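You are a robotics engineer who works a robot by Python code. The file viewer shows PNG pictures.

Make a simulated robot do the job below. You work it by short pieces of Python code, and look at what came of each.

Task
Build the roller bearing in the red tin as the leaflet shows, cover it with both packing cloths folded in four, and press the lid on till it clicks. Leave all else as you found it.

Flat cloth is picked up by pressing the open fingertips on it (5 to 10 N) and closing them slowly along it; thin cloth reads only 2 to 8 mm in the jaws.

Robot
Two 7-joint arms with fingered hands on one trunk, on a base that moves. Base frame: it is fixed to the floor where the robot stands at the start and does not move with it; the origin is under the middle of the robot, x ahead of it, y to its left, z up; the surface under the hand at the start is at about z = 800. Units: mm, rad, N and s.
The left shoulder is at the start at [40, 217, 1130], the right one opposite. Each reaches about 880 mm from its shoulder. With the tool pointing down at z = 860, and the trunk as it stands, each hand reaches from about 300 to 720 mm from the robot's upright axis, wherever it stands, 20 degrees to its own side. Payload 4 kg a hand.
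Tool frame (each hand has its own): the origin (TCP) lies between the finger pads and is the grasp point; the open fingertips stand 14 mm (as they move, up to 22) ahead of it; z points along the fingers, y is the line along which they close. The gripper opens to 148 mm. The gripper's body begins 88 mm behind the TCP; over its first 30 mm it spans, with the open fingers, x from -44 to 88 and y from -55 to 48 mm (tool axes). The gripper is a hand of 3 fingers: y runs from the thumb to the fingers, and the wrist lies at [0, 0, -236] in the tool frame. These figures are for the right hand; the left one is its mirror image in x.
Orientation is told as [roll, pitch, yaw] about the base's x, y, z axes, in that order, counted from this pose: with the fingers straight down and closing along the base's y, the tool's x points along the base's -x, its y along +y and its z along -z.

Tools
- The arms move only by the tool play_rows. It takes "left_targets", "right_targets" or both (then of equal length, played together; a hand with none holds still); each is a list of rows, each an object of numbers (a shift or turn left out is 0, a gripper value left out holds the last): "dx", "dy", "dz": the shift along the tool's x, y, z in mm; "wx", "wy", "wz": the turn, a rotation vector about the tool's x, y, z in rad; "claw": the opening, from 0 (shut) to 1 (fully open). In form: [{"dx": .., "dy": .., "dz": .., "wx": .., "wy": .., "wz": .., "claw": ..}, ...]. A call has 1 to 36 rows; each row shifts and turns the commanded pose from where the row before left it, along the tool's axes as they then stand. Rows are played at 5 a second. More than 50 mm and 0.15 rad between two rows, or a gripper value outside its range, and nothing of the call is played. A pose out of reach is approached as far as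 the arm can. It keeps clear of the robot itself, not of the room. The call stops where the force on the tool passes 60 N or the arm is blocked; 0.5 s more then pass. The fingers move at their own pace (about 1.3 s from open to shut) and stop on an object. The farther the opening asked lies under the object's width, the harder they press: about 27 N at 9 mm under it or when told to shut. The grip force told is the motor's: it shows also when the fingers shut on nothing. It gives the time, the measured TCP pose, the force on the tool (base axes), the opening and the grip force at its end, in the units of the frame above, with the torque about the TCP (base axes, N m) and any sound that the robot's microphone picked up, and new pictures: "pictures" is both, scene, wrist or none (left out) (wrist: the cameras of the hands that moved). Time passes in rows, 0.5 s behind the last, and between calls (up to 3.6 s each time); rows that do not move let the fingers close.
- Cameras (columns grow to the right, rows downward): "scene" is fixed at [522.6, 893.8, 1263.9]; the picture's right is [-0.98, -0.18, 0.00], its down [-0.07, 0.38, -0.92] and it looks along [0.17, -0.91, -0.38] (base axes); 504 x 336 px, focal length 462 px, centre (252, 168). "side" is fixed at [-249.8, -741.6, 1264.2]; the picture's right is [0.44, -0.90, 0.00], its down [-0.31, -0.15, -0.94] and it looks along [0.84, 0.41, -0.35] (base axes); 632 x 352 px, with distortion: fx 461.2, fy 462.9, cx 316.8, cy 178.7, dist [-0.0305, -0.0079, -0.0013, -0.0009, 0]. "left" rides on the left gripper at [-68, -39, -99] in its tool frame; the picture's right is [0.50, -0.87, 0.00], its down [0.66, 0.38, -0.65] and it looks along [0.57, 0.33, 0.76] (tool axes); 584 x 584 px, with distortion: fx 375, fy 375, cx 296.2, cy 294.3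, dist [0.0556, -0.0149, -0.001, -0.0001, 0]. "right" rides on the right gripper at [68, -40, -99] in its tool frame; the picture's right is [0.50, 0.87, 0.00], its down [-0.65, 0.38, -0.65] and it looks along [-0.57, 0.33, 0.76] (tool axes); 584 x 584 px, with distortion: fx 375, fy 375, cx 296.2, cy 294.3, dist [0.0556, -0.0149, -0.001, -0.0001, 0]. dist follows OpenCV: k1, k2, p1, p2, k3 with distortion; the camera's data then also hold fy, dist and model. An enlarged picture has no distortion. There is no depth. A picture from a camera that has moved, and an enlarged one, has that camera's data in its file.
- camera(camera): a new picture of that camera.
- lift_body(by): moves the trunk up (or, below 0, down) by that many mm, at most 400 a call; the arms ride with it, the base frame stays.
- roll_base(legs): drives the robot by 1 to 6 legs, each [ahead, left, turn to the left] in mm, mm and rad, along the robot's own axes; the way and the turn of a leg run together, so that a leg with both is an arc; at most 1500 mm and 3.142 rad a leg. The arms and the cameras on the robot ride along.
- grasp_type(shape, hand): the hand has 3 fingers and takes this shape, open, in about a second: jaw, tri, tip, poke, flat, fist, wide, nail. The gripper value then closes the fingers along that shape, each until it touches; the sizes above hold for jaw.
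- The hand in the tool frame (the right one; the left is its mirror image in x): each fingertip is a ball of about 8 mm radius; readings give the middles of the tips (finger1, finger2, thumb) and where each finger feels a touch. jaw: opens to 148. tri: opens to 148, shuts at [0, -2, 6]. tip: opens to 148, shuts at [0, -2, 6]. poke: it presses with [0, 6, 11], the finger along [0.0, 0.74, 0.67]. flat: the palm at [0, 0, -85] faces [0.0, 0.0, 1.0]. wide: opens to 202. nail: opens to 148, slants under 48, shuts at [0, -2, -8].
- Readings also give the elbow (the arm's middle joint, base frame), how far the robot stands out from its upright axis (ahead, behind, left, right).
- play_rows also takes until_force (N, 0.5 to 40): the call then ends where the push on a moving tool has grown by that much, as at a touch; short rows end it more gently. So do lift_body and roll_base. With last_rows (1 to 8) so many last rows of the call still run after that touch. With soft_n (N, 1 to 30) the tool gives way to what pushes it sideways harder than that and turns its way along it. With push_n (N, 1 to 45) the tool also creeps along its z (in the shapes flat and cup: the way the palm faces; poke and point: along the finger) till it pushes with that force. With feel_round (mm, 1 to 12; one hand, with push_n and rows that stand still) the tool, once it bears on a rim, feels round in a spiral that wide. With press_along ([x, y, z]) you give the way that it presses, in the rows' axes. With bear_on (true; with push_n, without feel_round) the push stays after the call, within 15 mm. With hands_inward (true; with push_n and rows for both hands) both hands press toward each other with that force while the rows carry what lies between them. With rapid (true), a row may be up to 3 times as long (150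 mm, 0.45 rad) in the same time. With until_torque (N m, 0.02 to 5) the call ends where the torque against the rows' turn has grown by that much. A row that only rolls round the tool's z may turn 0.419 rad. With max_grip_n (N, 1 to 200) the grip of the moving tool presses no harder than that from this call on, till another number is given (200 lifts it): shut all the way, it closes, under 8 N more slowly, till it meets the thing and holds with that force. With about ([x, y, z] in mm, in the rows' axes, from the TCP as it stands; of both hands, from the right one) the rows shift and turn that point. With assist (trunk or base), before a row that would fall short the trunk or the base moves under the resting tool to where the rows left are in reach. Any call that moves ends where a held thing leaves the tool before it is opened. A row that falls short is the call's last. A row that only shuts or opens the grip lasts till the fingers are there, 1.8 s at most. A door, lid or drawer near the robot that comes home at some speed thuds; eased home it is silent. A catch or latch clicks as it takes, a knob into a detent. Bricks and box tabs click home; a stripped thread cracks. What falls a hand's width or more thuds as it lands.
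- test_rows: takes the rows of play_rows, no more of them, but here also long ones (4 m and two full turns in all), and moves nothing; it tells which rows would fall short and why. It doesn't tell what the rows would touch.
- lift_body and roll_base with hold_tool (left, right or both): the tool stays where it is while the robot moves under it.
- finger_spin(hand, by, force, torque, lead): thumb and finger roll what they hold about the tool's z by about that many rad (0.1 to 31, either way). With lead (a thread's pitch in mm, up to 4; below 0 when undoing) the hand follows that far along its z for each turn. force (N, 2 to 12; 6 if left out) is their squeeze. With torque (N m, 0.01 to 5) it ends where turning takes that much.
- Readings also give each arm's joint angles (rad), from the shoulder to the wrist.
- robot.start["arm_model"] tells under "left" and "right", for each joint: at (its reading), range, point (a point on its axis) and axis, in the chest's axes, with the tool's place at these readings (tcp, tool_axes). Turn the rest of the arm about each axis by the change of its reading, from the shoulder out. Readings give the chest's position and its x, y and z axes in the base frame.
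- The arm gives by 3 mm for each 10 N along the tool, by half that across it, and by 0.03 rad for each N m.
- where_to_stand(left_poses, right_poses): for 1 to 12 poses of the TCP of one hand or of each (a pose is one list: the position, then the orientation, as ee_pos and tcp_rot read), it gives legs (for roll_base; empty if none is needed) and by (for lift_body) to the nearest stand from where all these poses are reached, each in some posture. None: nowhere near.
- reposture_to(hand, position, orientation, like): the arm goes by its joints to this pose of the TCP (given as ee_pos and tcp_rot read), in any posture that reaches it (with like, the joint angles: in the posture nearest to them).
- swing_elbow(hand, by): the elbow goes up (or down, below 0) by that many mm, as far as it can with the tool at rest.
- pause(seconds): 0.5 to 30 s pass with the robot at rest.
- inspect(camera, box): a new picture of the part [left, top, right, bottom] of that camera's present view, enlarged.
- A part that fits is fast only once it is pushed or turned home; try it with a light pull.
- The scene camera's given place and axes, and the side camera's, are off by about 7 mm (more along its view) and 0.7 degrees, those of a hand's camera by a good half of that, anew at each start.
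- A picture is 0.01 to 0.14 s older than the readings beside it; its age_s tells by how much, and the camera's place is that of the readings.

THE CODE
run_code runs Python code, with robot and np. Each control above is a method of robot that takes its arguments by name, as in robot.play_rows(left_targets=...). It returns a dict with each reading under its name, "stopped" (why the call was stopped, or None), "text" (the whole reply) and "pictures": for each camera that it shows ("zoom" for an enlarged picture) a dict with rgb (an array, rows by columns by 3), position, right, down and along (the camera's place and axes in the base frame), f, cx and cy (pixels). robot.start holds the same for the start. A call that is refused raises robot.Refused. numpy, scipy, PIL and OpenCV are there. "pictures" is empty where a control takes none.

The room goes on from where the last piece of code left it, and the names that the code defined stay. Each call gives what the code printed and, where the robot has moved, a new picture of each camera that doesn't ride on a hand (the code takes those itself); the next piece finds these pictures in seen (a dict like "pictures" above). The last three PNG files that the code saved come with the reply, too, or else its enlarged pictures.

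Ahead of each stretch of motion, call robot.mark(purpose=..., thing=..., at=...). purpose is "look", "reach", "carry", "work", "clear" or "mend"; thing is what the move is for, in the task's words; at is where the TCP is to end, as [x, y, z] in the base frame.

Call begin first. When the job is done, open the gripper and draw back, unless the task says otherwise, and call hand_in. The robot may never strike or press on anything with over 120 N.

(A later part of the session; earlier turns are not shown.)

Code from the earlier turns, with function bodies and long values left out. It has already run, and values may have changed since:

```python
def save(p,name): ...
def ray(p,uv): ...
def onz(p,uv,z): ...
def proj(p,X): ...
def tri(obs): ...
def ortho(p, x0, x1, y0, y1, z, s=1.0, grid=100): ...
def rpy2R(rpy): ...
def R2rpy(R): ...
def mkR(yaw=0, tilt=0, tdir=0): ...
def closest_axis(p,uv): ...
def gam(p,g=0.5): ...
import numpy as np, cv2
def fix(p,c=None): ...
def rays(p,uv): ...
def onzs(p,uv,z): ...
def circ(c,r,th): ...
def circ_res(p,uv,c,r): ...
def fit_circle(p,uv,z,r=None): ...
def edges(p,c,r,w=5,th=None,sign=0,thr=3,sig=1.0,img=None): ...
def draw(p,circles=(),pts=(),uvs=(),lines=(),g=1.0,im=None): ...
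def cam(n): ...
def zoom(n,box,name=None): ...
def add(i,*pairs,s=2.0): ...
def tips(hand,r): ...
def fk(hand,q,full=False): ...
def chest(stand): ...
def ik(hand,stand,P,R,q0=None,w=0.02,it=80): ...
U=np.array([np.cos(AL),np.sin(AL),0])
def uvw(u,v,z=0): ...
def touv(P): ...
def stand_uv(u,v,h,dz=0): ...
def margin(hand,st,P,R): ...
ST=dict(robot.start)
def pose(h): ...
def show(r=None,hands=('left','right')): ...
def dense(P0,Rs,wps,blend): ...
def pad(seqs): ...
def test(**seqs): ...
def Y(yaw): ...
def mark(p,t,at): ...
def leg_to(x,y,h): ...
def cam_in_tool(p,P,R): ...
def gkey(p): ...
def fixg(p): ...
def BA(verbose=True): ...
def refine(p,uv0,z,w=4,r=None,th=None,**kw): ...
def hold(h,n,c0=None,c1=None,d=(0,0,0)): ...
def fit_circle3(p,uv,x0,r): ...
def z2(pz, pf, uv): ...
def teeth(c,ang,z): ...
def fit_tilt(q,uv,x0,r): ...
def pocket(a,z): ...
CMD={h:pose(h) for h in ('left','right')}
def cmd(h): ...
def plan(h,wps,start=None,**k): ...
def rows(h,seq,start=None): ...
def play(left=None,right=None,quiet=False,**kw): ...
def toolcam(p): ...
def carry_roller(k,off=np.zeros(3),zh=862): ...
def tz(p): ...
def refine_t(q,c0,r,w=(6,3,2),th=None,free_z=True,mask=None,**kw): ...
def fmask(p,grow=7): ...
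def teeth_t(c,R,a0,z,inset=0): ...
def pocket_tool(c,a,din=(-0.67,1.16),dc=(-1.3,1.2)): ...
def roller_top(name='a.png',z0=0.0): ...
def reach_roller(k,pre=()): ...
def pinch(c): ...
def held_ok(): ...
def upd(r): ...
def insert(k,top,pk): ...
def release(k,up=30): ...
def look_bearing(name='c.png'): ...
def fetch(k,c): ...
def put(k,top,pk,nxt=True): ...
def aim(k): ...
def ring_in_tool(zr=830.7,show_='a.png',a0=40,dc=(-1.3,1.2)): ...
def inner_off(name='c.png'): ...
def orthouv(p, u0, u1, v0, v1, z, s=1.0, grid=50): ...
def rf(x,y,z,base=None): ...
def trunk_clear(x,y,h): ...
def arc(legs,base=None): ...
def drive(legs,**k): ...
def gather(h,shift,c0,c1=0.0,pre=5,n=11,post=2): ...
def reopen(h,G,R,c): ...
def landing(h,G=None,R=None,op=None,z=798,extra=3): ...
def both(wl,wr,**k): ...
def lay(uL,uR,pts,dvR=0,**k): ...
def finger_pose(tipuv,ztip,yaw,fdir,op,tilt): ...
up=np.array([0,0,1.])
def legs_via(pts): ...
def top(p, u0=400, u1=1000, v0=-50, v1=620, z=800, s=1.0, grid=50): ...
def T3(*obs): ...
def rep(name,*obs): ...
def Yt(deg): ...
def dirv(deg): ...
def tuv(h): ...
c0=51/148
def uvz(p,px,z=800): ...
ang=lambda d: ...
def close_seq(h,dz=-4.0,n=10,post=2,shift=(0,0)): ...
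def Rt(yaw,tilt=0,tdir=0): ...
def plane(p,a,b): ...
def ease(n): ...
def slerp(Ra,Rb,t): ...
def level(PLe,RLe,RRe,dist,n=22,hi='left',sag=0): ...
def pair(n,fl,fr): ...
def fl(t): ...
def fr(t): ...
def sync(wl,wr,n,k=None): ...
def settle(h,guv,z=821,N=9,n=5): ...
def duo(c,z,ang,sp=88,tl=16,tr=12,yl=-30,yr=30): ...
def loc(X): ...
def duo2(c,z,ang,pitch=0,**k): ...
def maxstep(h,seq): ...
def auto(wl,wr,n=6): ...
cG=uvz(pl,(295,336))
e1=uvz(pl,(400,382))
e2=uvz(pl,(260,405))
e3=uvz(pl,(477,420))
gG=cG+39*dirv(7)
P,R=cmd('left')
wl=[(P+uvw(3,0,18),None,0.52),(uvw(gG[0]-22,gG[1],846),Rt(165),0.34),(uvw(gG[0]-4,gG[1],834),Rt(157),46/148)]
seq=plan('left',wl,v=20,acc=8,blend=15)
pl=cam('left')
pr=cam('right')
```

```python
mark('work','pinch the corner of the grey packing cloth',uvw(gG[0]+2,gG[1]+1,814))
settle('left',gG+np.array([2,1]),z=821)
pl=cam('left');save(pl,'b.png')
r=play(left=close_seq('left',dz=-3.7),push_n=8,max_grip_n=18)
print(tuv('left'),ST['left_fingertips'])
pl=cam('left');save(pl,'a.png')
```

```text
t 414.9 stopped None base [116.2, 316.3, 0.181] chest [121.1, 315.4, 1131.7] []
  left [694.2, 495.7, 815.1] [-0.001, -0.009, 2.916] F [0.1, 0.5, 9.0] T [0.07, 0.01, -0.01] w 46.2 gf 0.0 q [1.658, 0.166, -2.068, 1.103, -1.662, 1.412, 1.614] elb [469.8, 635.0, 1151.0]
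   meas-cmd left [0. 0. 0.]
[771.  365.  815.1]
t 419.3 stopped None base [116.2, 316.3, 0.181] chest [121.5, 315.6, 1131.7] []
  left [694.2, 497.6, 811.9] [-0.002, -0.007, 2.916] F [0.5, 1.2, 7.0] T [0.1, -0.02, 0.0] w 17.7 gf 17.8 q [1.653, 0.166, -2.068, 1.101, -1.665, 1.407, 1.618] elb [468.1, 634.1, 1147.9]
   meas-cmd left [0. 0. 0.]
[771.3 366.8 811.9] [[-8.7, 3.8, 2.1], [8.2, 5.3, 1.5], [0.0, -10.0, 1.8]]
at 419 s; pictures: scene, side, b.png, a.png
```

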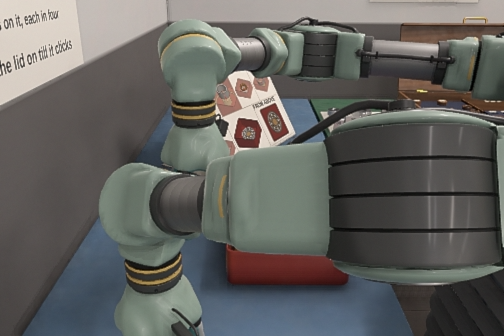

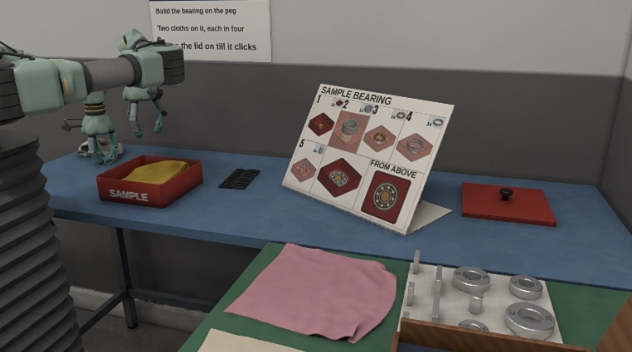

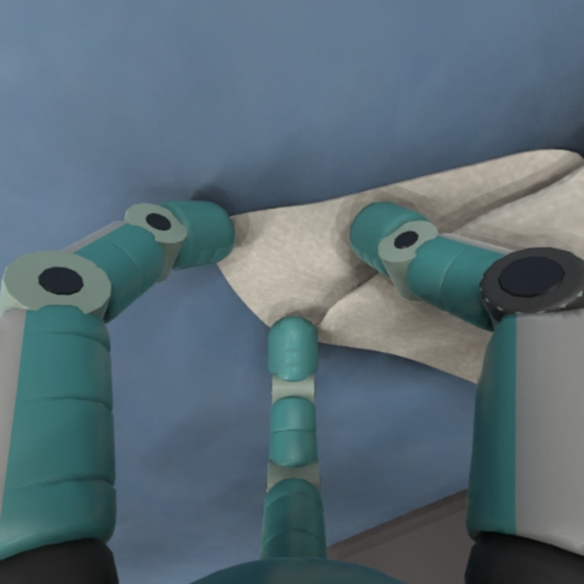

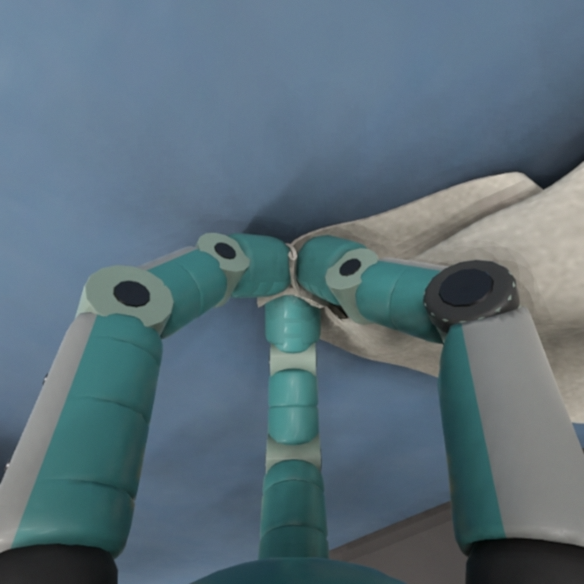

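```python
CMD['left']=(pose('left')[0],CMD['left'][1]);P,R=cmd('left')
wl=[(P+up*40,None,None),(uvw(760,385,1020),Rt(125,10,0),None),(uvw(715,360,1230),Rt(80,32,-10),None)]
seq=plan('left',wl,v=30,acc=6);test(left=seq)
mark('work','shake out the grey packing cloth',seq[-1][0])
r=play(left=seq)
pl=cam('left');save(pl,'a.png');pr=cam('right');save(pr,'b.png');zd=zoom('side',[0,10,290,172],'c.png')
```

```text
19 rows: every row is in reach
left fingertips at the last pose, as now bent (base frame): [[637.0, 488.0, 1223.0], [636.0, 472.0, 1222.0], [649.0, 480.0, 1230.0]]
t 423.6 stopped None base [116.2, 316.3, 0.181] chest [121.4, 315.8, 1131.6] []
  left [639.7, 481.2, 1227.9] [-0.557, 0.005, 1.575] F [0.1, 0.2, -0.7] T [0.01, 0.04, -0.03] w 15.3 gf 18.2 q [2.436, 0.387, -1.878, 1.597, -1.693, 1.543, 0.525] elb [325.4, 688.0, 1387.6]
   meas-cmd left [-0.3  0.3 -2.1]
at 426 s; pictures: scene, side, a.png, b.png, c.png
```

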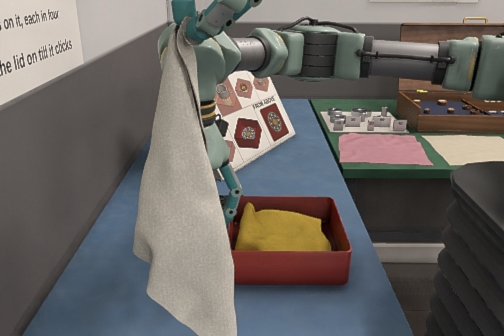

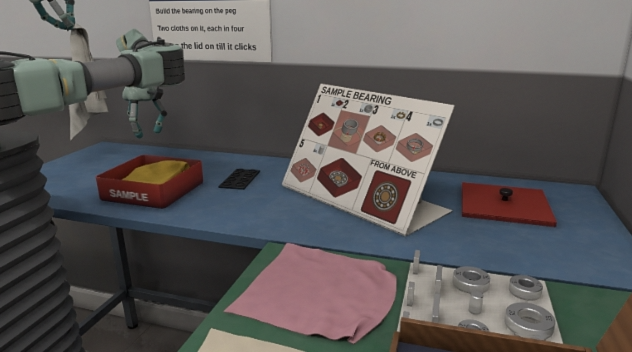

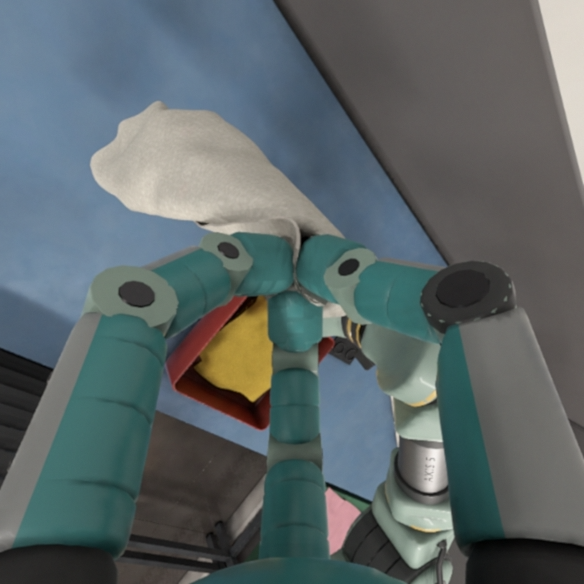

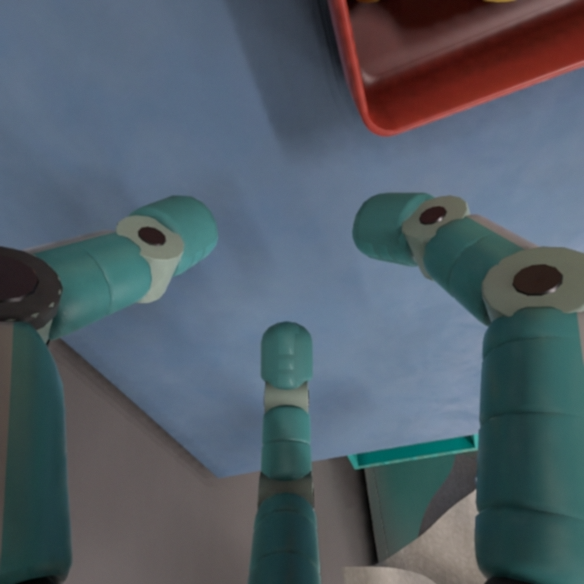

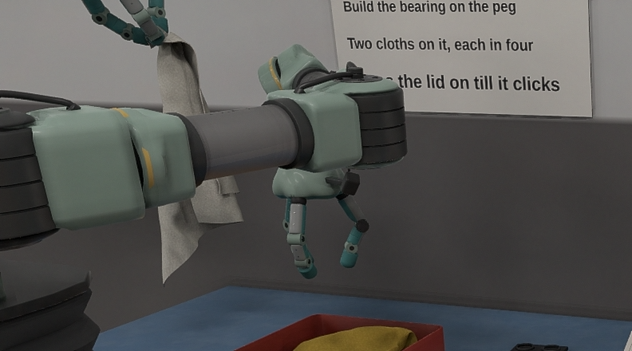

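```python
ps=cam('scene');pl=cam('left');pr=cam('right')
zd=zoom('side',[40,70,160,145],'a.png');zs=zoom('scene',[100,190,290,336],'b.png');zl=zoom('left',[80,70,360,350],'c.png')
```

```text
at 427 s; pictures: a.png, b.png, c.png
```

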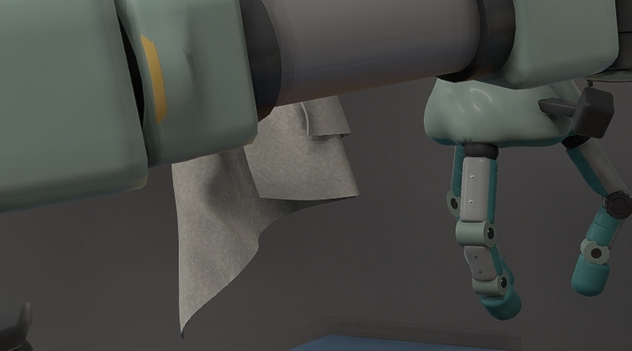

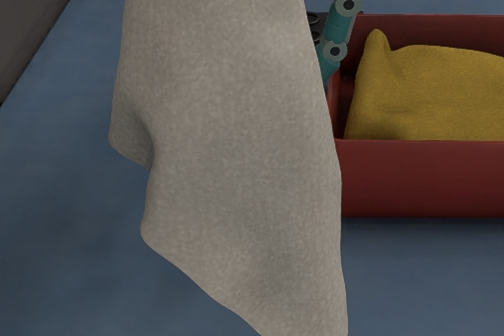

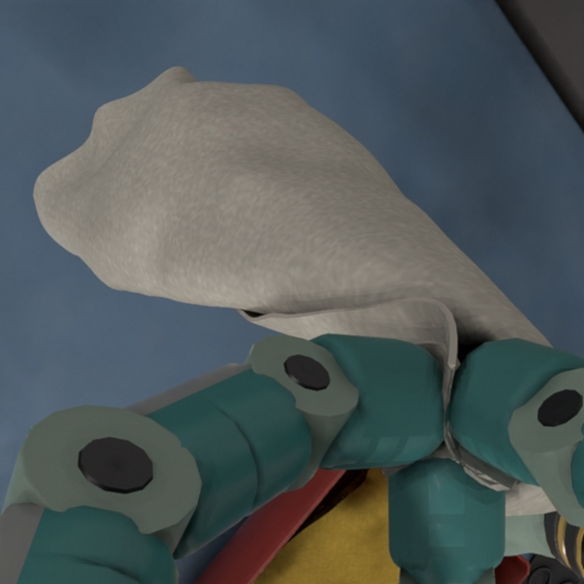

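```python
Bp=pose('left')[0];bu=np.array(touv(Bp))
def along(p,px,us):
    o,d=rays(fixg(p),np.array([px],float));d=d[0];out=[]
    for u in us:
        t=(u-o@U)/(d@U);X=o+d*t;out.append((np.r_[np.array(touv(X))-bu,X[2]].round().tolist(),round(np.linalg.norm(X-Bp))))
    return out
for n,px in dict(D=(182,338),c1=(260,198),f1=(358,195),c2=(307,136),f2=(350,133)).items(): print(n,along(zd,px,[670,700,730,760,790]))
X=rep('f1',(zd,(358,195)),(pr,(343,567)));print(np.array(touv(X))-bu,np.linalg.norm(X-Bp))
X=rep('f1b',(zd,(358,195)),(zs,(110,143)));print(np.array(touv(X))-bu,np.linalg.norm(X-Bp))
zr=zoom('right',[330,434,480,584],'a.png')
```

```text
D [([-45.0, 21.0, 894.0], 338), ([-15.0, 52.0, 884.0], 348), ([15.0, 82.0, 873.0], 364), ([45.0, 112.0, 863.0], 385), ([75.0, 142.0, 852.0], 409)]
c1 [([-45.0, -59.0, 989.0], 250), ([-15.0, -30.0, 981.0], 249), ([15.0, -2.0, 973.0], 255), ([45.0, 26.0, 966.0], 267), ([75.0, 54.0, 958.0], 285)]
f1 [([-45.0, -131.0, 994.0], 271), ([-15.0, -105.0, 987.0], 263), ([15.0, -79.0, 979.0], 261), ([45.0, -53.0, 972.0], 265), ([75.0, -27.0, 964.0], 275)]
c2 [([-45.0, -101.0, 1029.0], 228), ([-15.0, -74.0, 1022.0], 219), ([15.0, -47.0, 1015.0], 218), ([45.0, -20.0, 1009.0], 225), ([75.0, 6.0, 1002.0], 238)]
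f2 [([-45.0, -132.0, 1032.0], 241), ([-15.0, -106.0, 1025.0], 229), ([15.0, -80.0, 1019.0], 224), ([45.0, -54.0, 1013.0], 227), ([75.0, -28.0, 1006.0], 236)]
f1 uv [767.  313.5] z 970.0 res [[0.1, 0.2], [0.0, 0.4]]
[ 52.228 -46.824] 267.22194214461393
f1b uv [797.  335.3] z 967.5 res [[4.1, -6.7], [5.2, 9.1]]
[ 82.178 -25.005] 274.19060012435284
at 427 s; pictures: a.png
```

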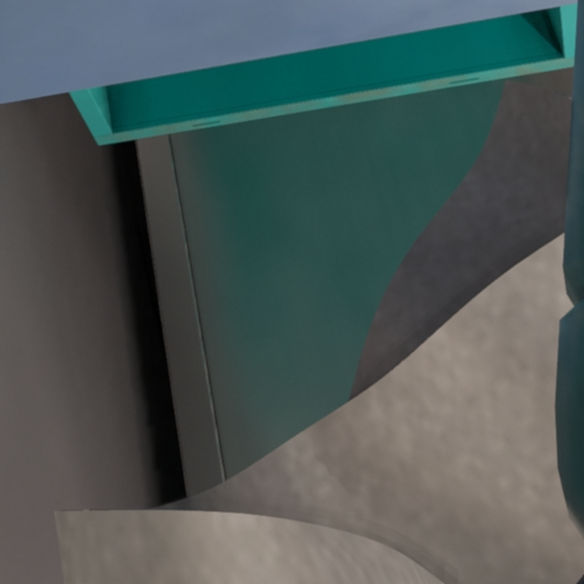

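```python
CMD['right']=(pose('right')[0],CMD['right'][1])
wr=[(uvw(735,165,985),Rt(60,45,80),None),(uvw(722,195,1015),Rt(80,90,80),0.36)]
seq=plan('right',wr);test(right=seq)
mark('reach','second corner of the grey packing cloth',uvw(735,300,1030))
r=play(right=seq)
pr=cam('right');save(pr,'a.png');pl=cam('left');save(pl,'b.png');zd=zoom('side',[30,20,230,150],'c.png')
```

```text
16 rows: every row is in reach
right fingertips at the last pose, as now bent (base frame): [[659.0, 325.0, 987.0], [660.0, 325.0, 1044.0], [709.0, 325.0, 1015.0]]
t 431.0 stopped None base [116.2, 316.3, 0.181] chest [120.9, 315.0, 1131.6] []
  right [675.9, 319.4, 1014.7] [-2.882, -1.569, -1.82] F [-0.1, -0.2, -0.5] T [0.03, -0.05, 0.02] w 51.3 gf 0.0 q [0.724, 0.632, -0.478, 1.607, -1.307, 1.187, 0.168] elb [448.6, -50.8, 922.7]
   meas-cmd right [-0.2 -0.4 -0.3]
at 431 s; pictures: scene, side, a.png, b.png, c.png
```

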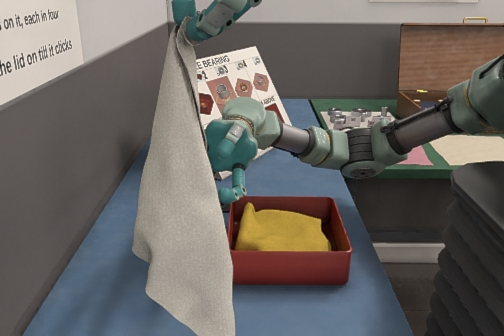

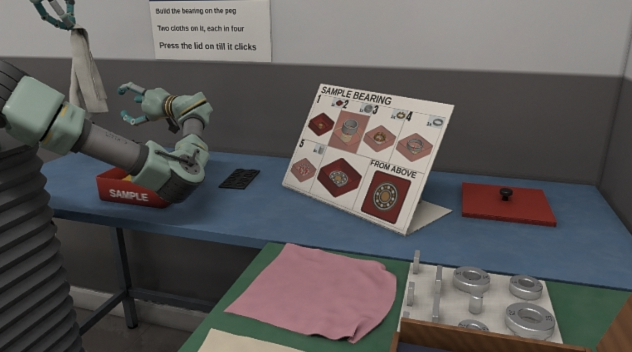

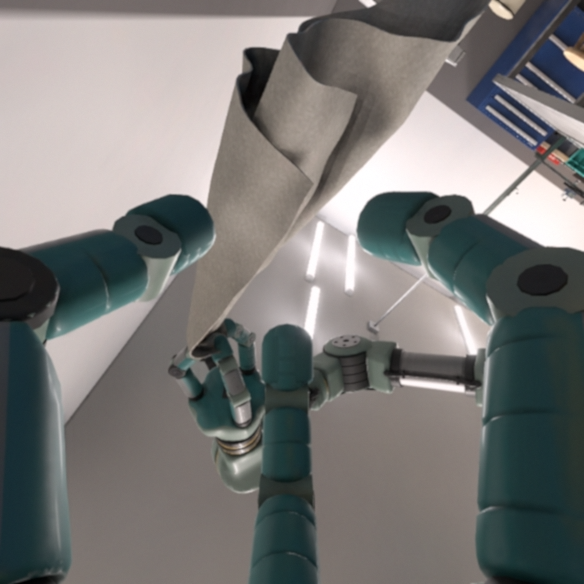

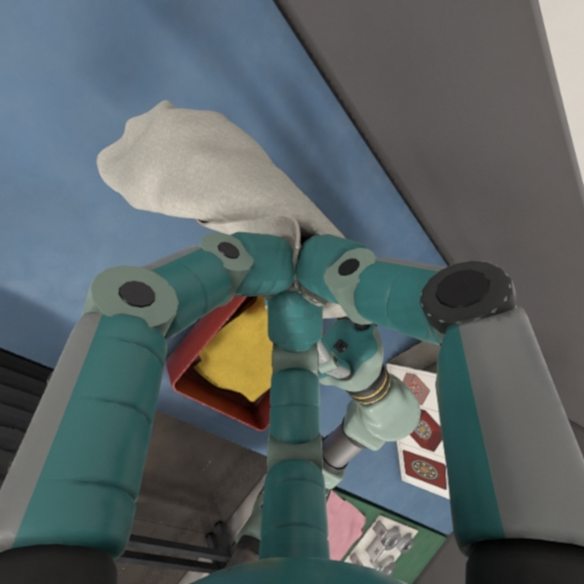

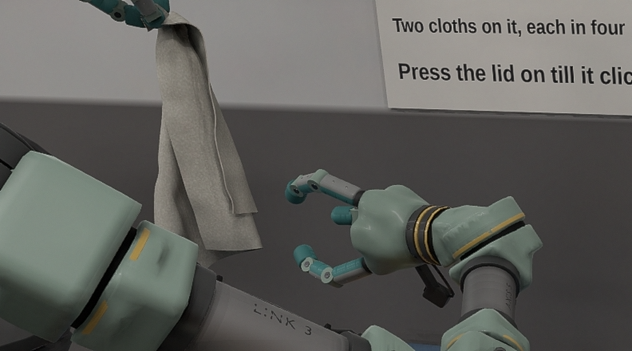

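```python
zr=zoom('right',[200,0,440,240],'a.png');zd2=zoom('side',[65,60,135,130],'b.png')
Bp=pose('left')[0];bu=np.array(touv(Bp))
for n,a,b in [('c2',(314,183),(234,212)),('c1',(356,96),(204,249)),('f2',(240,95),(257,210)),('f1',(295,55),(261,247))]:
    X=rep(n,(pr,a),(zd,b));print('   rel',(np.array(touv(X))-bu).round(),np.linalg.norm(X-Bp).round())
```

```text
c2 uv [722.5 303.7] z 1018.2 res [[-2.0, 1.4], [-0.5, 1.1]]
   rel [  8. -55.] 216.0
c1 uv [723.7 352.6] z 975.7 res [[0.3, -0.2], [0.0, -0.2]]
   rel [ 9. -6.] 251.0
f2 uv [781.9 325.3] z 1008.0 res [[-3.8, 2.8], [-1.0, 2.1]]
   rel [ 68. -33.] 231.0
f1 uv [762.  309.2] z 972.1 res [[-0.8, 0.7], [-0.1, 0.4]]
   rel [ 48. -49.] 264.0
at 431 s; pictures: a.png, b.png
```

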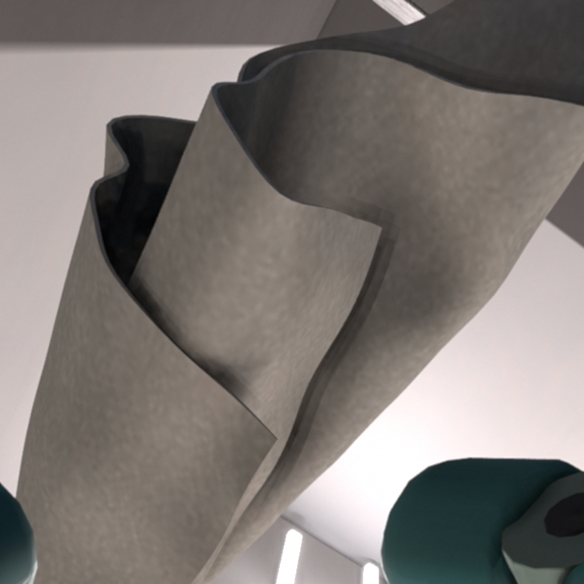

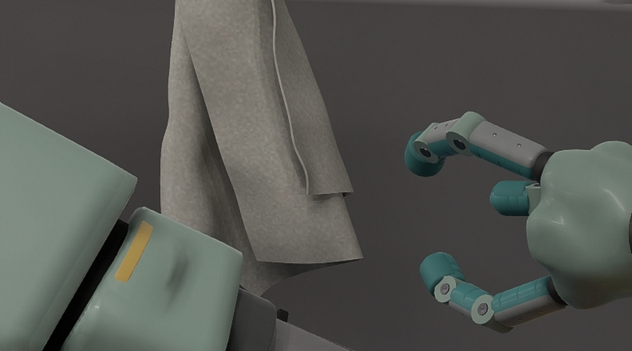

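```python
r=upd(robot.swing_elbow(hand='right',by=130));print(ST['right_elbow'],tuv('right'))
for h in CMD: CMD[h]=(pose(h)[0],CMD[h][1])
wl=[(uvw(690,355,1228),Rt(140,27,25),None)]
wr=[(uvw(700,258,1036),Rt(60,90,60),0.34)]
s=auto(wl,wr,10);test(**s)
r=play(**s)
robot.pause(seconds=1.0)
pr=cam('right');save(pr,'a.png');pl=cam('left');save(pl,'b.png');zd=zoom('side',[20,20,220,150],'c.png')
```

```text
[476.6, -112.4, 1049.6] [ 721.9  194.7 1014.5]
10 rows: every row is in reach
left fingertips at the last pose, as now bent (base frame): [[610.0, 475.0, 1223.0], [622.0, 466.0, 1226.0], [621.0, 482.0, 1229.0]]
right fingertips at the last pose, as now bent (base frame): [[628.0, 389.0, 1007.0], [629.0, 388.0, 1066.0], [677.0, 371.0, 1037.0]]
t 435.4 stopped None base [116.2, 316.3, 0.181] chest [120.0, 314.9, 1130.9] []
  left [616.0, 471.8, 1228.4] [-0.43, 0.189, 2.581] F [-0.7, 0.6, -0.2] T [0.04, -0.01, 0.03] w 15.2 gf 18.2 q [2.513, 0.171, -1.998, 1.438, -1.682, 1.838, 1.351] elb [330.4, 610.5, 1419.7]
  right [642.5, 377.1, 1036.9] [2.032, -1.563, -0.801] F [-0.5, -0.1, 0.5] T [0.0, 0.02, 0.03] w 49.6 gf 0.0 q [1.176, 0.895, -1.375, 2.098, -0.103, -0.148, -0.089] elb [470.9, -108.4, 1042.0]
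   meas-cmd left [-0.2  0.2  0.4]
   meas-cmd right [-0.8 -0.8  0.9]
at 437 s; pictures: scene, side, a.png, b.png, c.png
```

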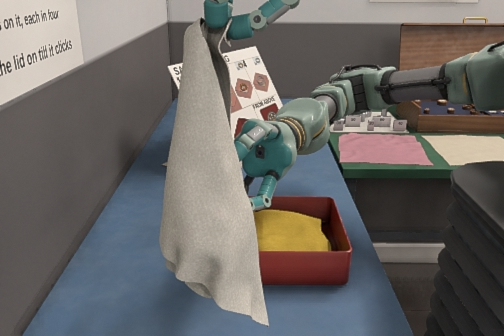

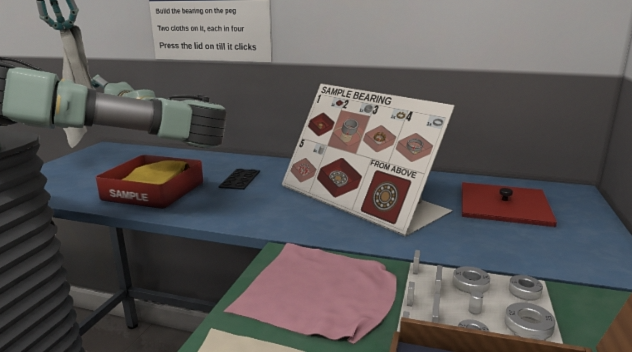

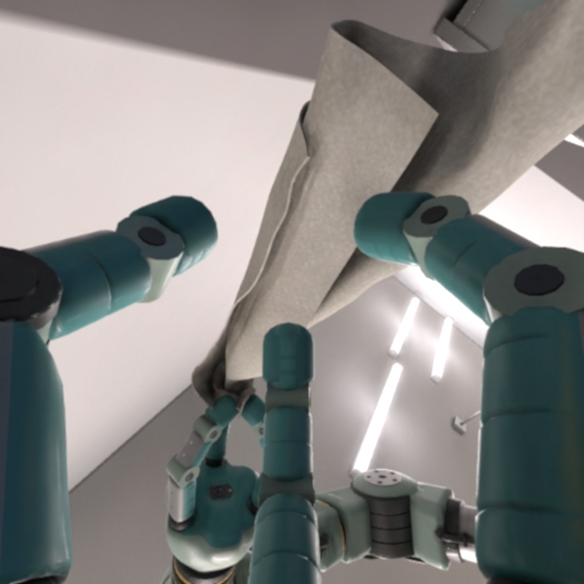

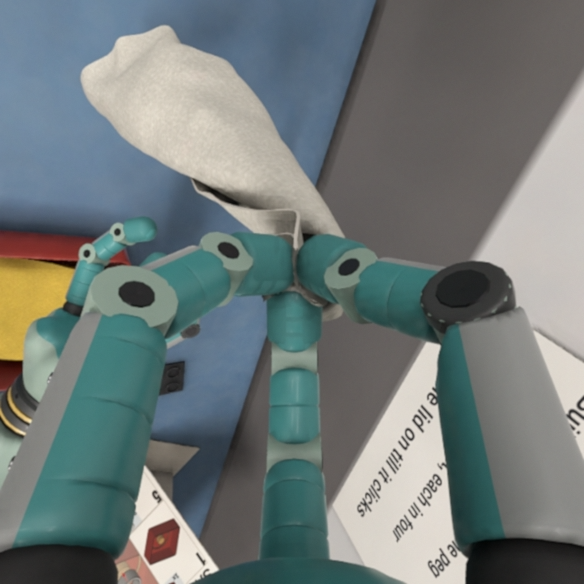

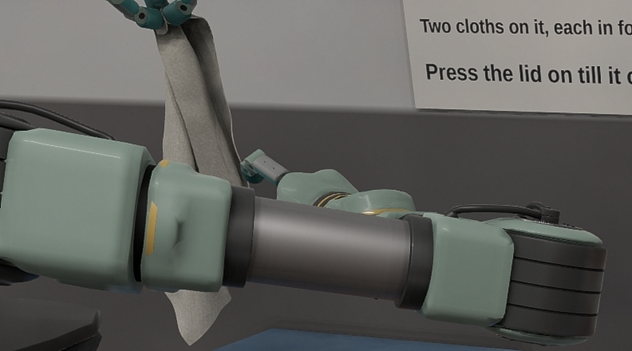

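```python
zr=zoom('right',[220,60,440,280],'a.png');zd2=zoom('side',[60,25,130,95],'b.png')
Bp=pose('left')[0];bu=np.array(touv(Bp))
def alongt(p,px,ts,others=()):
    o,d=rays(fixg(p),np.array([px],float));d=d[0]
    for t in ts:
        X=o+d*t;print('  ',t,np.r_[touv(X),X[2]].round(),(np.array(touv(X))-bu).round(),round(np.linalg.norm(X-Bp)),[proj(fixg(q),X).round().ravel().tolist() for q in others])
print('c2');alongt(pr,(309,155),range(150,231,10),(zd,))
print('edge');alongt(pr,(262,262),range(180,281,15),(zd,))
print('c1');alongt(pr,(438,114),range(150,231,15),(pl,))
```

```text
c2
   150 [ 729.  294. 1008.] [ 39. -61.] 232 [[274.0, 222.0]]
   160 [ 732.  303. 1011.] [ 42. -52.] 227 [[269.0, 218.0]]
   170 [ 735.  313. 1014.] [ 45. -43.] 223 [[263.0, 215.0]]
   180 [ 738.  322. 1017.] [ 48. -34.] 219 [[258.0, 211.0]]
   190 [ 741.  331. 1020.] [ 51. -24.] 216 [[252.0, 208.0]]
   200 [ 743.  340. 1023.] [ 54. -15.] 213 [[247.0, 204.0]]
   210 [ 746.  349. 1025.] [57. -6.] 211 [[241.0, 201.0]]
   220 [ 749.  358. 1028.] [59.  3.] 209 [[236.0, 198.0]]
   230 [ 752.  367. 1031.] [62. 12.] 207 [[231.0, 194.0]]
edge
   180 [ 725.  302. 1064.] [ 35. -53.] 176 [[257.0, 170.0]]
   195 [ 728.  315. 1072.] [ 38. -41.] 166 [[248.0, 162.0]]
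   210 [ 732.  327. 1081.] [ 42. -29.] 156 [[240.0, 153.0]]
   225 [ 735.  339. 1089.] [ 45. -17.] 148 [[232.0, 145.0]]
   240 [ 738.  351. 1097.] [48. -4.] 140 [[223.0, 136.0]]
   255 [ 741.  363. 1105.] [52.  8.] 134 [[215.0, 128.0]]
   270 [ 745.  375. 1114.] [55. 20.] 129 [[207.0, 120.0]]
c1
   150 [701. 306. 974.] [ 11. -49.] 259 [[161.0, 178.0]]
   165 [703. 321. 975.] [ 13. -34.] 256 [[165.0, 161.0]]
   180 [704. 336. 976.] [ 14. -19.] 253 [[170.0, 144.0]]
   195 [706. 351. 977.] [16. -4.] 252 [[174.0, 126.0]]
   210 [707. 366. 978.] [17. 10.] 251 [[179.0, 108.0]]
   225 [709. 381. 979.] [19. 25.] 251 [[184.0, 88.0]]
at 437 s; pictures: a.png, b.png
```

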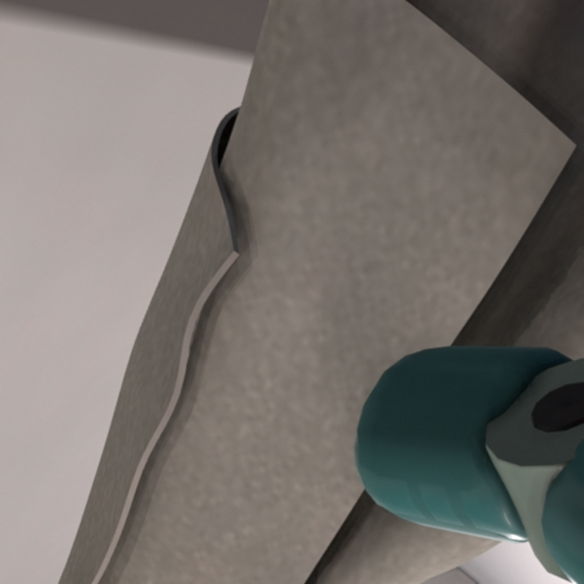

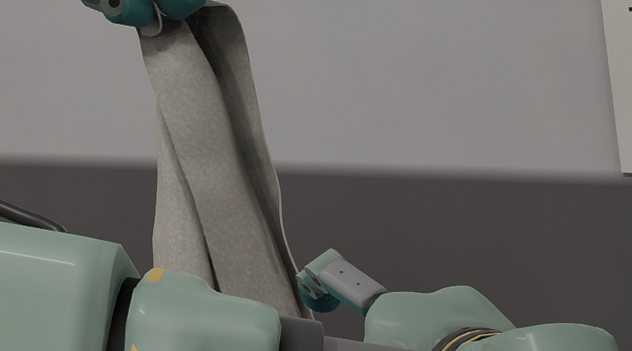

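```python
CMD['right']=(pose('right')[0],CMD['right'][1])
tgt=np.array([747,347.])+3*dirv(150)
p1=tgt-30*dirv(62)
seq=plan('right',[(uvw(*p1,1043),None,None)],v=25,acc=8)
r=play(right=seq)
pr=cam('right');save(pr,'a.png');pl=cam('left');zl=zoom('left',[150,130,350,330],'b.png');zd2=zoom('side',[60,45,130,115],'c.png')
print([np.r_[touv(t),t[2]].round() for t in tips('right',ST)])
```

```text
t 438.3 stopped None base [116.2, 316.3, 0.181] chest [120.2, 315.2, 1130.9] []
  right [660.9, 445.1, 1042.5] [2.09, -1.561, -0.859] F [0.5, -0.2, -0.1] T [-0.02, 0.0, -0.02] w 49.6 gf 0.0 q [1.253, 0.7, -1.429, 1.976, -0.051, -0.241, -0.077] elb [515.0, -50.1, 1042.5]
   meas-cmd right [-0.9 -1.1 -0.5]
[array([ 718.,  335., 1013.]), array([ 717.,  334., 1071.]), array([ 761.,  310., 1042.])]
at 439 s; pictures: scene, side, a.png, b.png, c.png
```

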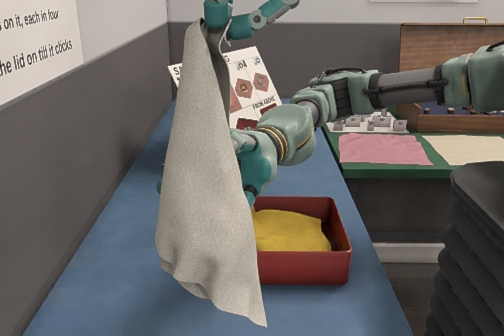

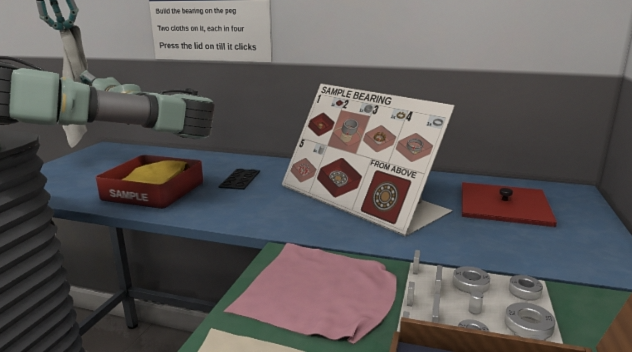

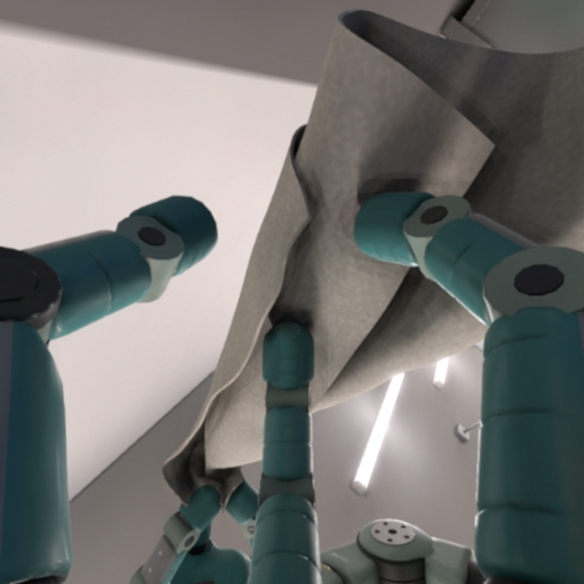

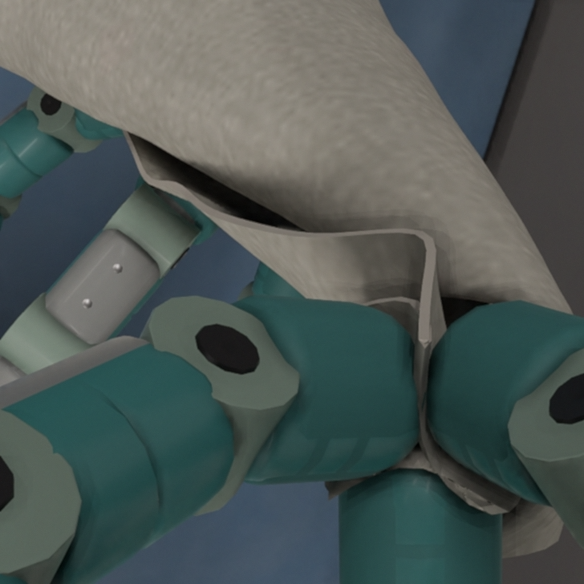

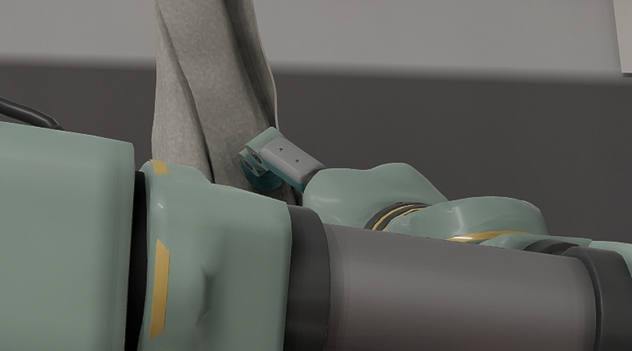

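```python
CMD['right']=(pose('right')[0],CMD['right'][1]);P,R=cmd('right')
seq=plan('right',[(P+uvw(*(16*dirv(66)),0),None,None),(P+uvw(*(30*dirv(55)),0),None,None)],v=8,acc=5,blend=8)
r=play(right=seq)
pr=cam('right');save(pr,'a.png');zr=zoom('right',[190,120,420,350],'b.png');zd2=zoom('side',[50,45,130,125],'c.png')
```

```text
t 440.3 stopped None base [116.2, 316.3, 0.181] chest [120.3, 315.4, 1130.9] []
  right [674.3, 473.2, 1043.4] [2.047, -1.562, -0.818] F [-0.3, -0.1, 0.7] T [0.01, 0.0, -0.01] w 49.6 gf 0.1 q [1.271, 0.621, -1.438, 1.894, -0.045, -0.239, -0.08] elb [523.6, -22.2, 1044.3]
   meas-cmd right [0.8 0.9 0.9]
at 441 s; pictures: scene, side, a.png, b.png, c.png
```

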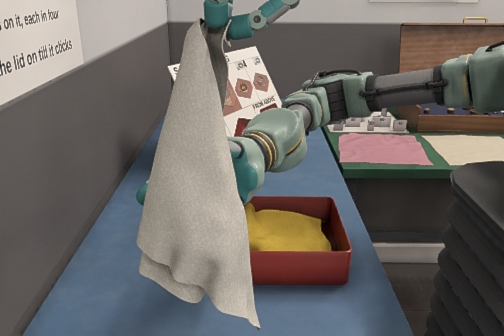

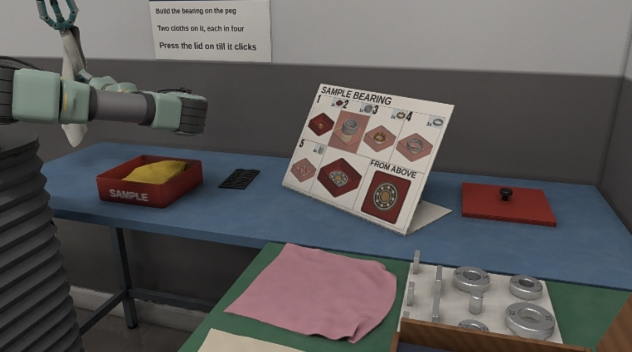

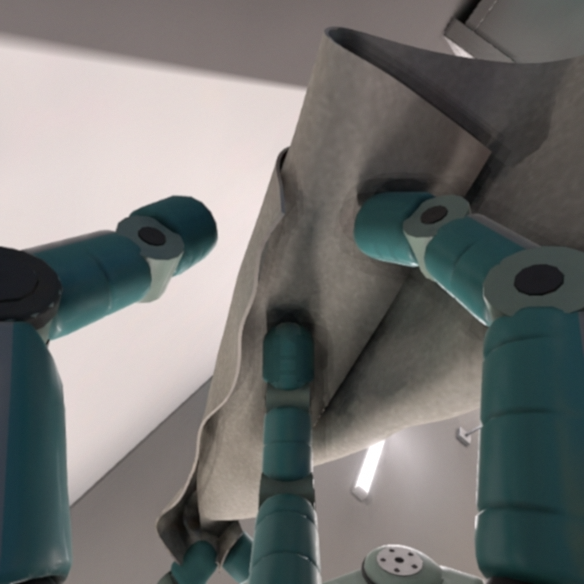

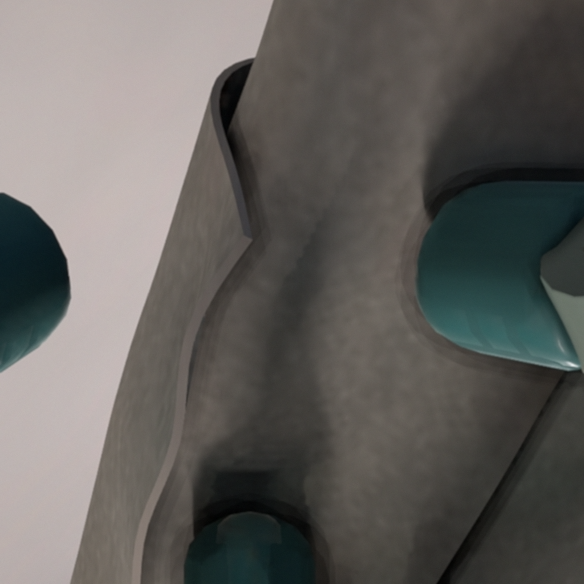

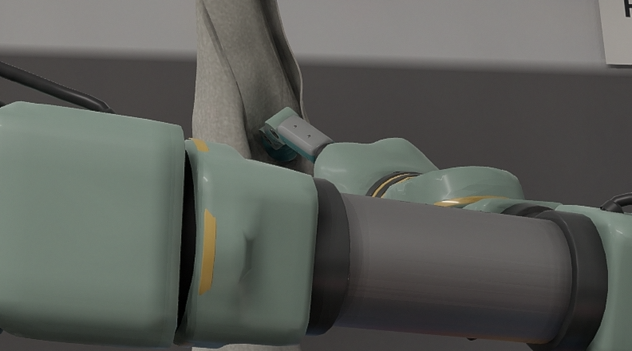

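```python
for h in CMD: CMD[h]=(pose(h)[0],CMD[h][1])
PL,RL=cmd('left')
wl=[(PL+uvw(-15,-5,-5),None,None),(uvw(590,245,1160),Rt(150,22,25),None)]
wr=[(uvw(715,250,1043),None,None),(uvw(760,70,1010),Rt(45,25,60),c0)]
s1=auto(wl,wr,14);print(len(s1['left']),[round(np.linalg.norm((a[0]-b[0])[:2])) for a,b in zip(s1['left'],s1['right'])])
CM=dict(CMD)
for h in CMD: CMD[h]=s1[h][-1][:2]
wl=[(uvw(603,295,1118),None,None),(uvw(630,420,995),Rt(150,15,50),None),(uvw(660,565,862),Rt(140,8,70),None)]
wr=[(uvw(760,85,1000),None,None),(uvw(750,150,970),Rt(42,5,60),None),(uvw(735,245,935),Rt(40),None)]
s2=auto(wl,wr,18);CMD.update(CM)
s={h:s1[h]+s2[h] for h in s1};print(len(s['left']))
test(**s)
```

```text
14 [56, 58, 66, 81, 100, 121, 140, 159, 176, 192, 208, 222, 235, 244]
32
32 rows: every row is in reach
left fingertips at the last pose, as now bent (base frame): [[541.0, 675.0, 858.0], [554.0, 666.0, 858.0], [554.0, 682.0, 860.0]]
right fingertips at the last pose, as now bent (base frame): [[649.0, 360.0, 929.0], [686.0, 404.0, 929.0], [706.0, 350.0, 929.0]]
at 441 s; pictures: scene, side
```

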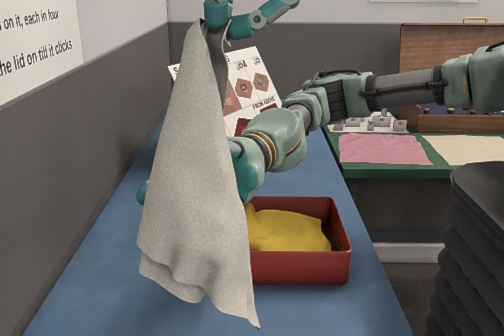

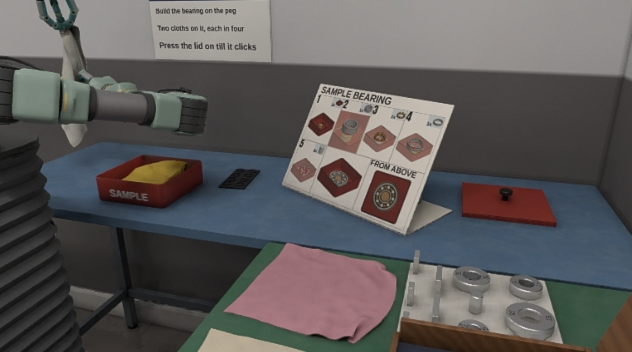

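```python
mark('mend','grey packing cloth: lay its second corner on the table',s2['left'][-1][0])
r=play(**s1)
pl=cam('left');save(pl,'a.png');zd=zoom('side',[10,50,170,190],'b.png')
```

```text
t 446.5 stopped None base [116.2, 316.3, 0.181] chest [120.8, 314.4, 1130.4] []
  left [538.2, 346.3, 1158.3] [-0.316, 0.211, 2.762] F [0.4, 0.0, -0.1] T [0.01, 0.04, -0.04] w 15.2 gf 17.7 q [2.457, 0.009, -1.81, 1.637, -1.609, 1.803, 1.951] elb [353.3, 551.8, 1410.3]
  right [735.9, 203.9, 1010.0] [0.131, -0.422, 0.938] F [0.0, -0.3, 0.1] T [0.01, 0.01, -0.01] w 49.5 gf 0.1 q [1.614, 0.805, -1.33, 1.504, 2.257, -1.714, -1.117] elb [509.5, -81.2, 1149.8]
   meas-cmd left [ 0.9  0.7 -1.7]
   meas-cmd right [ 0.3  0.4 -0. ]
at 448 s; pictures: scene, side, a.png, b.png
```

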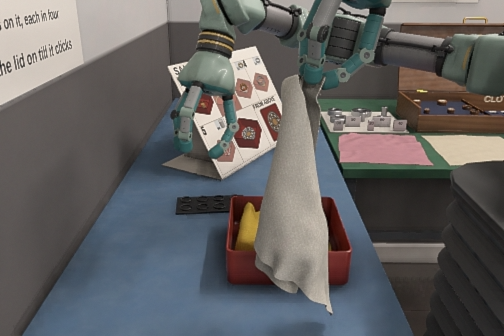

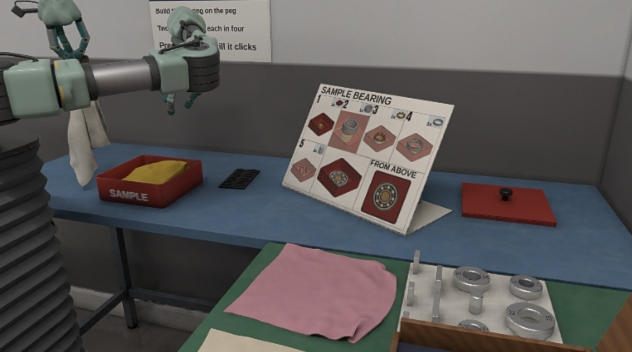

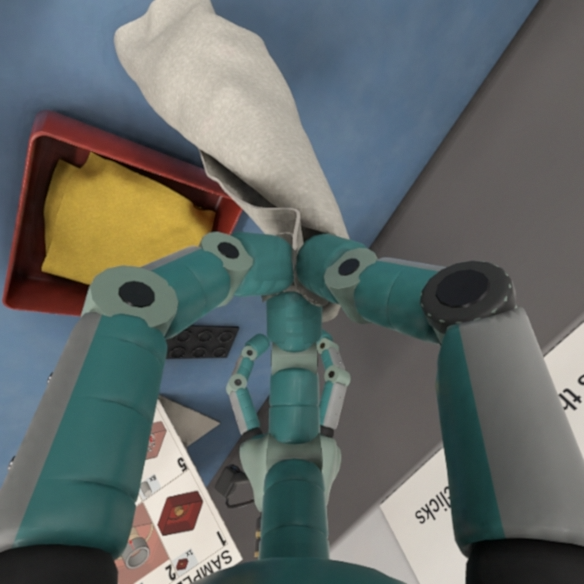

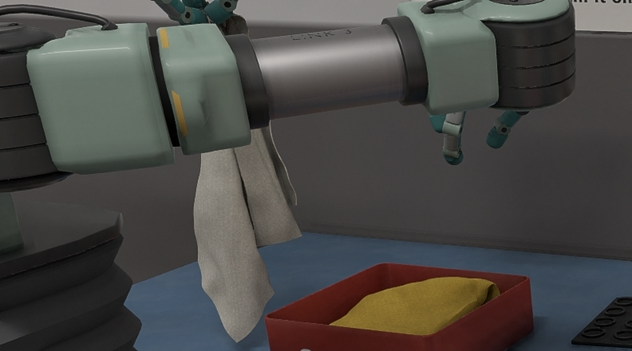

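```python
zl=zoom('left',[0,95,250,345],'c.png')
test(**s2)
r=play(**s2)
pl=cam('left');save(pl,'a.png');pr=cam('right');save(pr,'b.png')
```

```text
18 rows: every row is in reach
left fingertips at the last pose, as now bent (base frame): [[541.0, 675.0, 858.0], [554.0, 666.0, 858.0], [554.0, 682.0, 860.0]]
right fingertips at the last pose, as now bent (base frame): [[649.0, 360.0, 929.0], [686.0, 404.0, 929.0], [706.0, 350.0, 929.0]]
t 453.5 stopped None base [116.2, 316.3, 0.181] chest [121.0, 317.6, 1131.1] []
  left [548.0, 673.4, 860.8] [-0.131, -0.05, 2.626] F [0.6, 0.6, 0.3] T [-0.04, -0.01, -0.01] w 15.2 gf 18.3 q [1.923, 0.724, -2.215, 1.866, -1.948, 1.428, 1.531] elb [347.6, 805.0, 1216.3]
  right [681.5, 370.5, 936.1] [0.005, -0.001, 0.878] F [-0.4, -0.2, 0.4] T [-0.01, 0.02, -0.02] w 49.5 gf 0.0 q [1.695, 0.248, -1.646, 1.312, 2.302, -1.887, -0.604] elb [556.1, 115.0, 1175.2]
   meas-cmd left [-1.5  0.5 -1.2]
   meas-cmd right [ 1.5 -0.8  1.1]
at 453 s; pictures: scene, side, c.png, a.png, b.png
```

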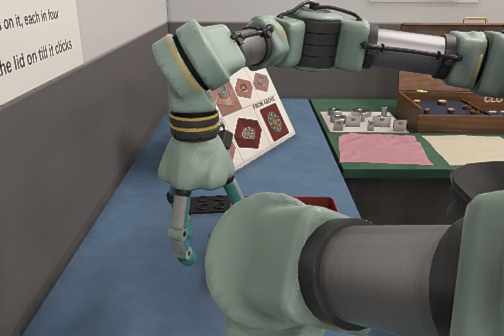

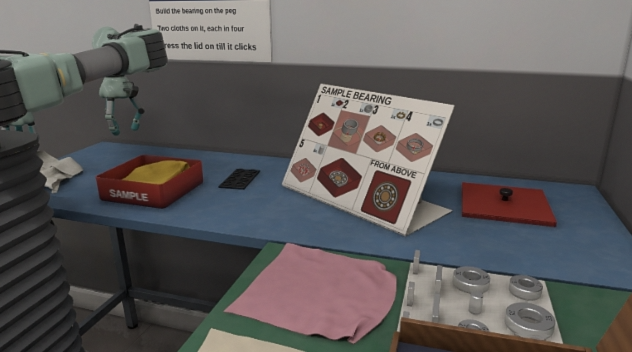

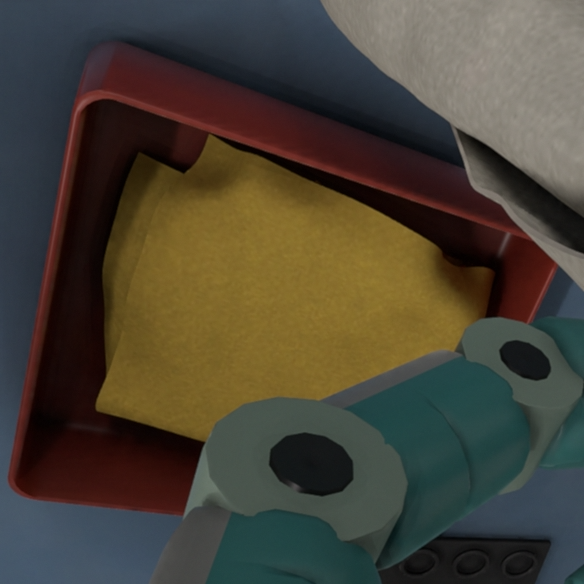

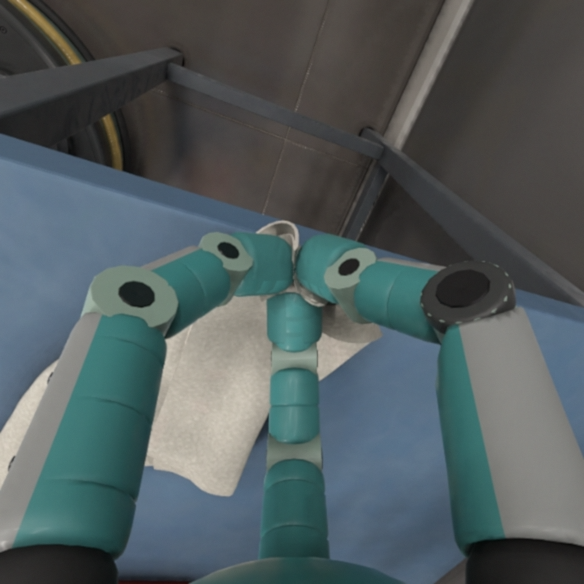

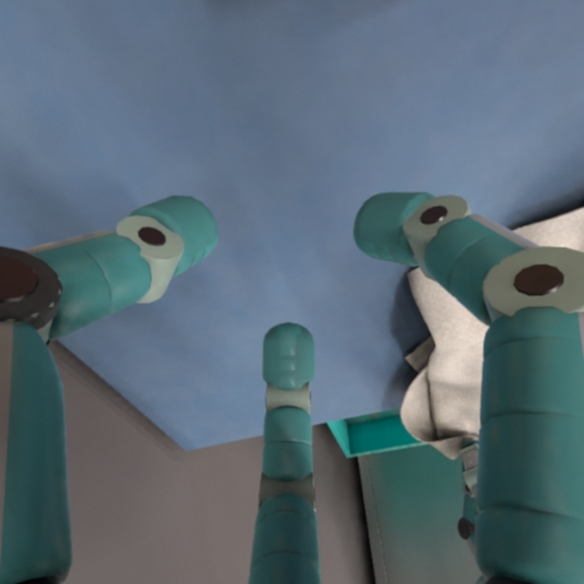

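```python
zr=zoom('right',[360,250,580,470],'a.png');zl=zoom('left',[130,260,410,540],'b.png');zd=zoom('side',[25,135,115,200],'c.png')
```

```text
at 453 s; pictures: a.png, b.png, c.png
```

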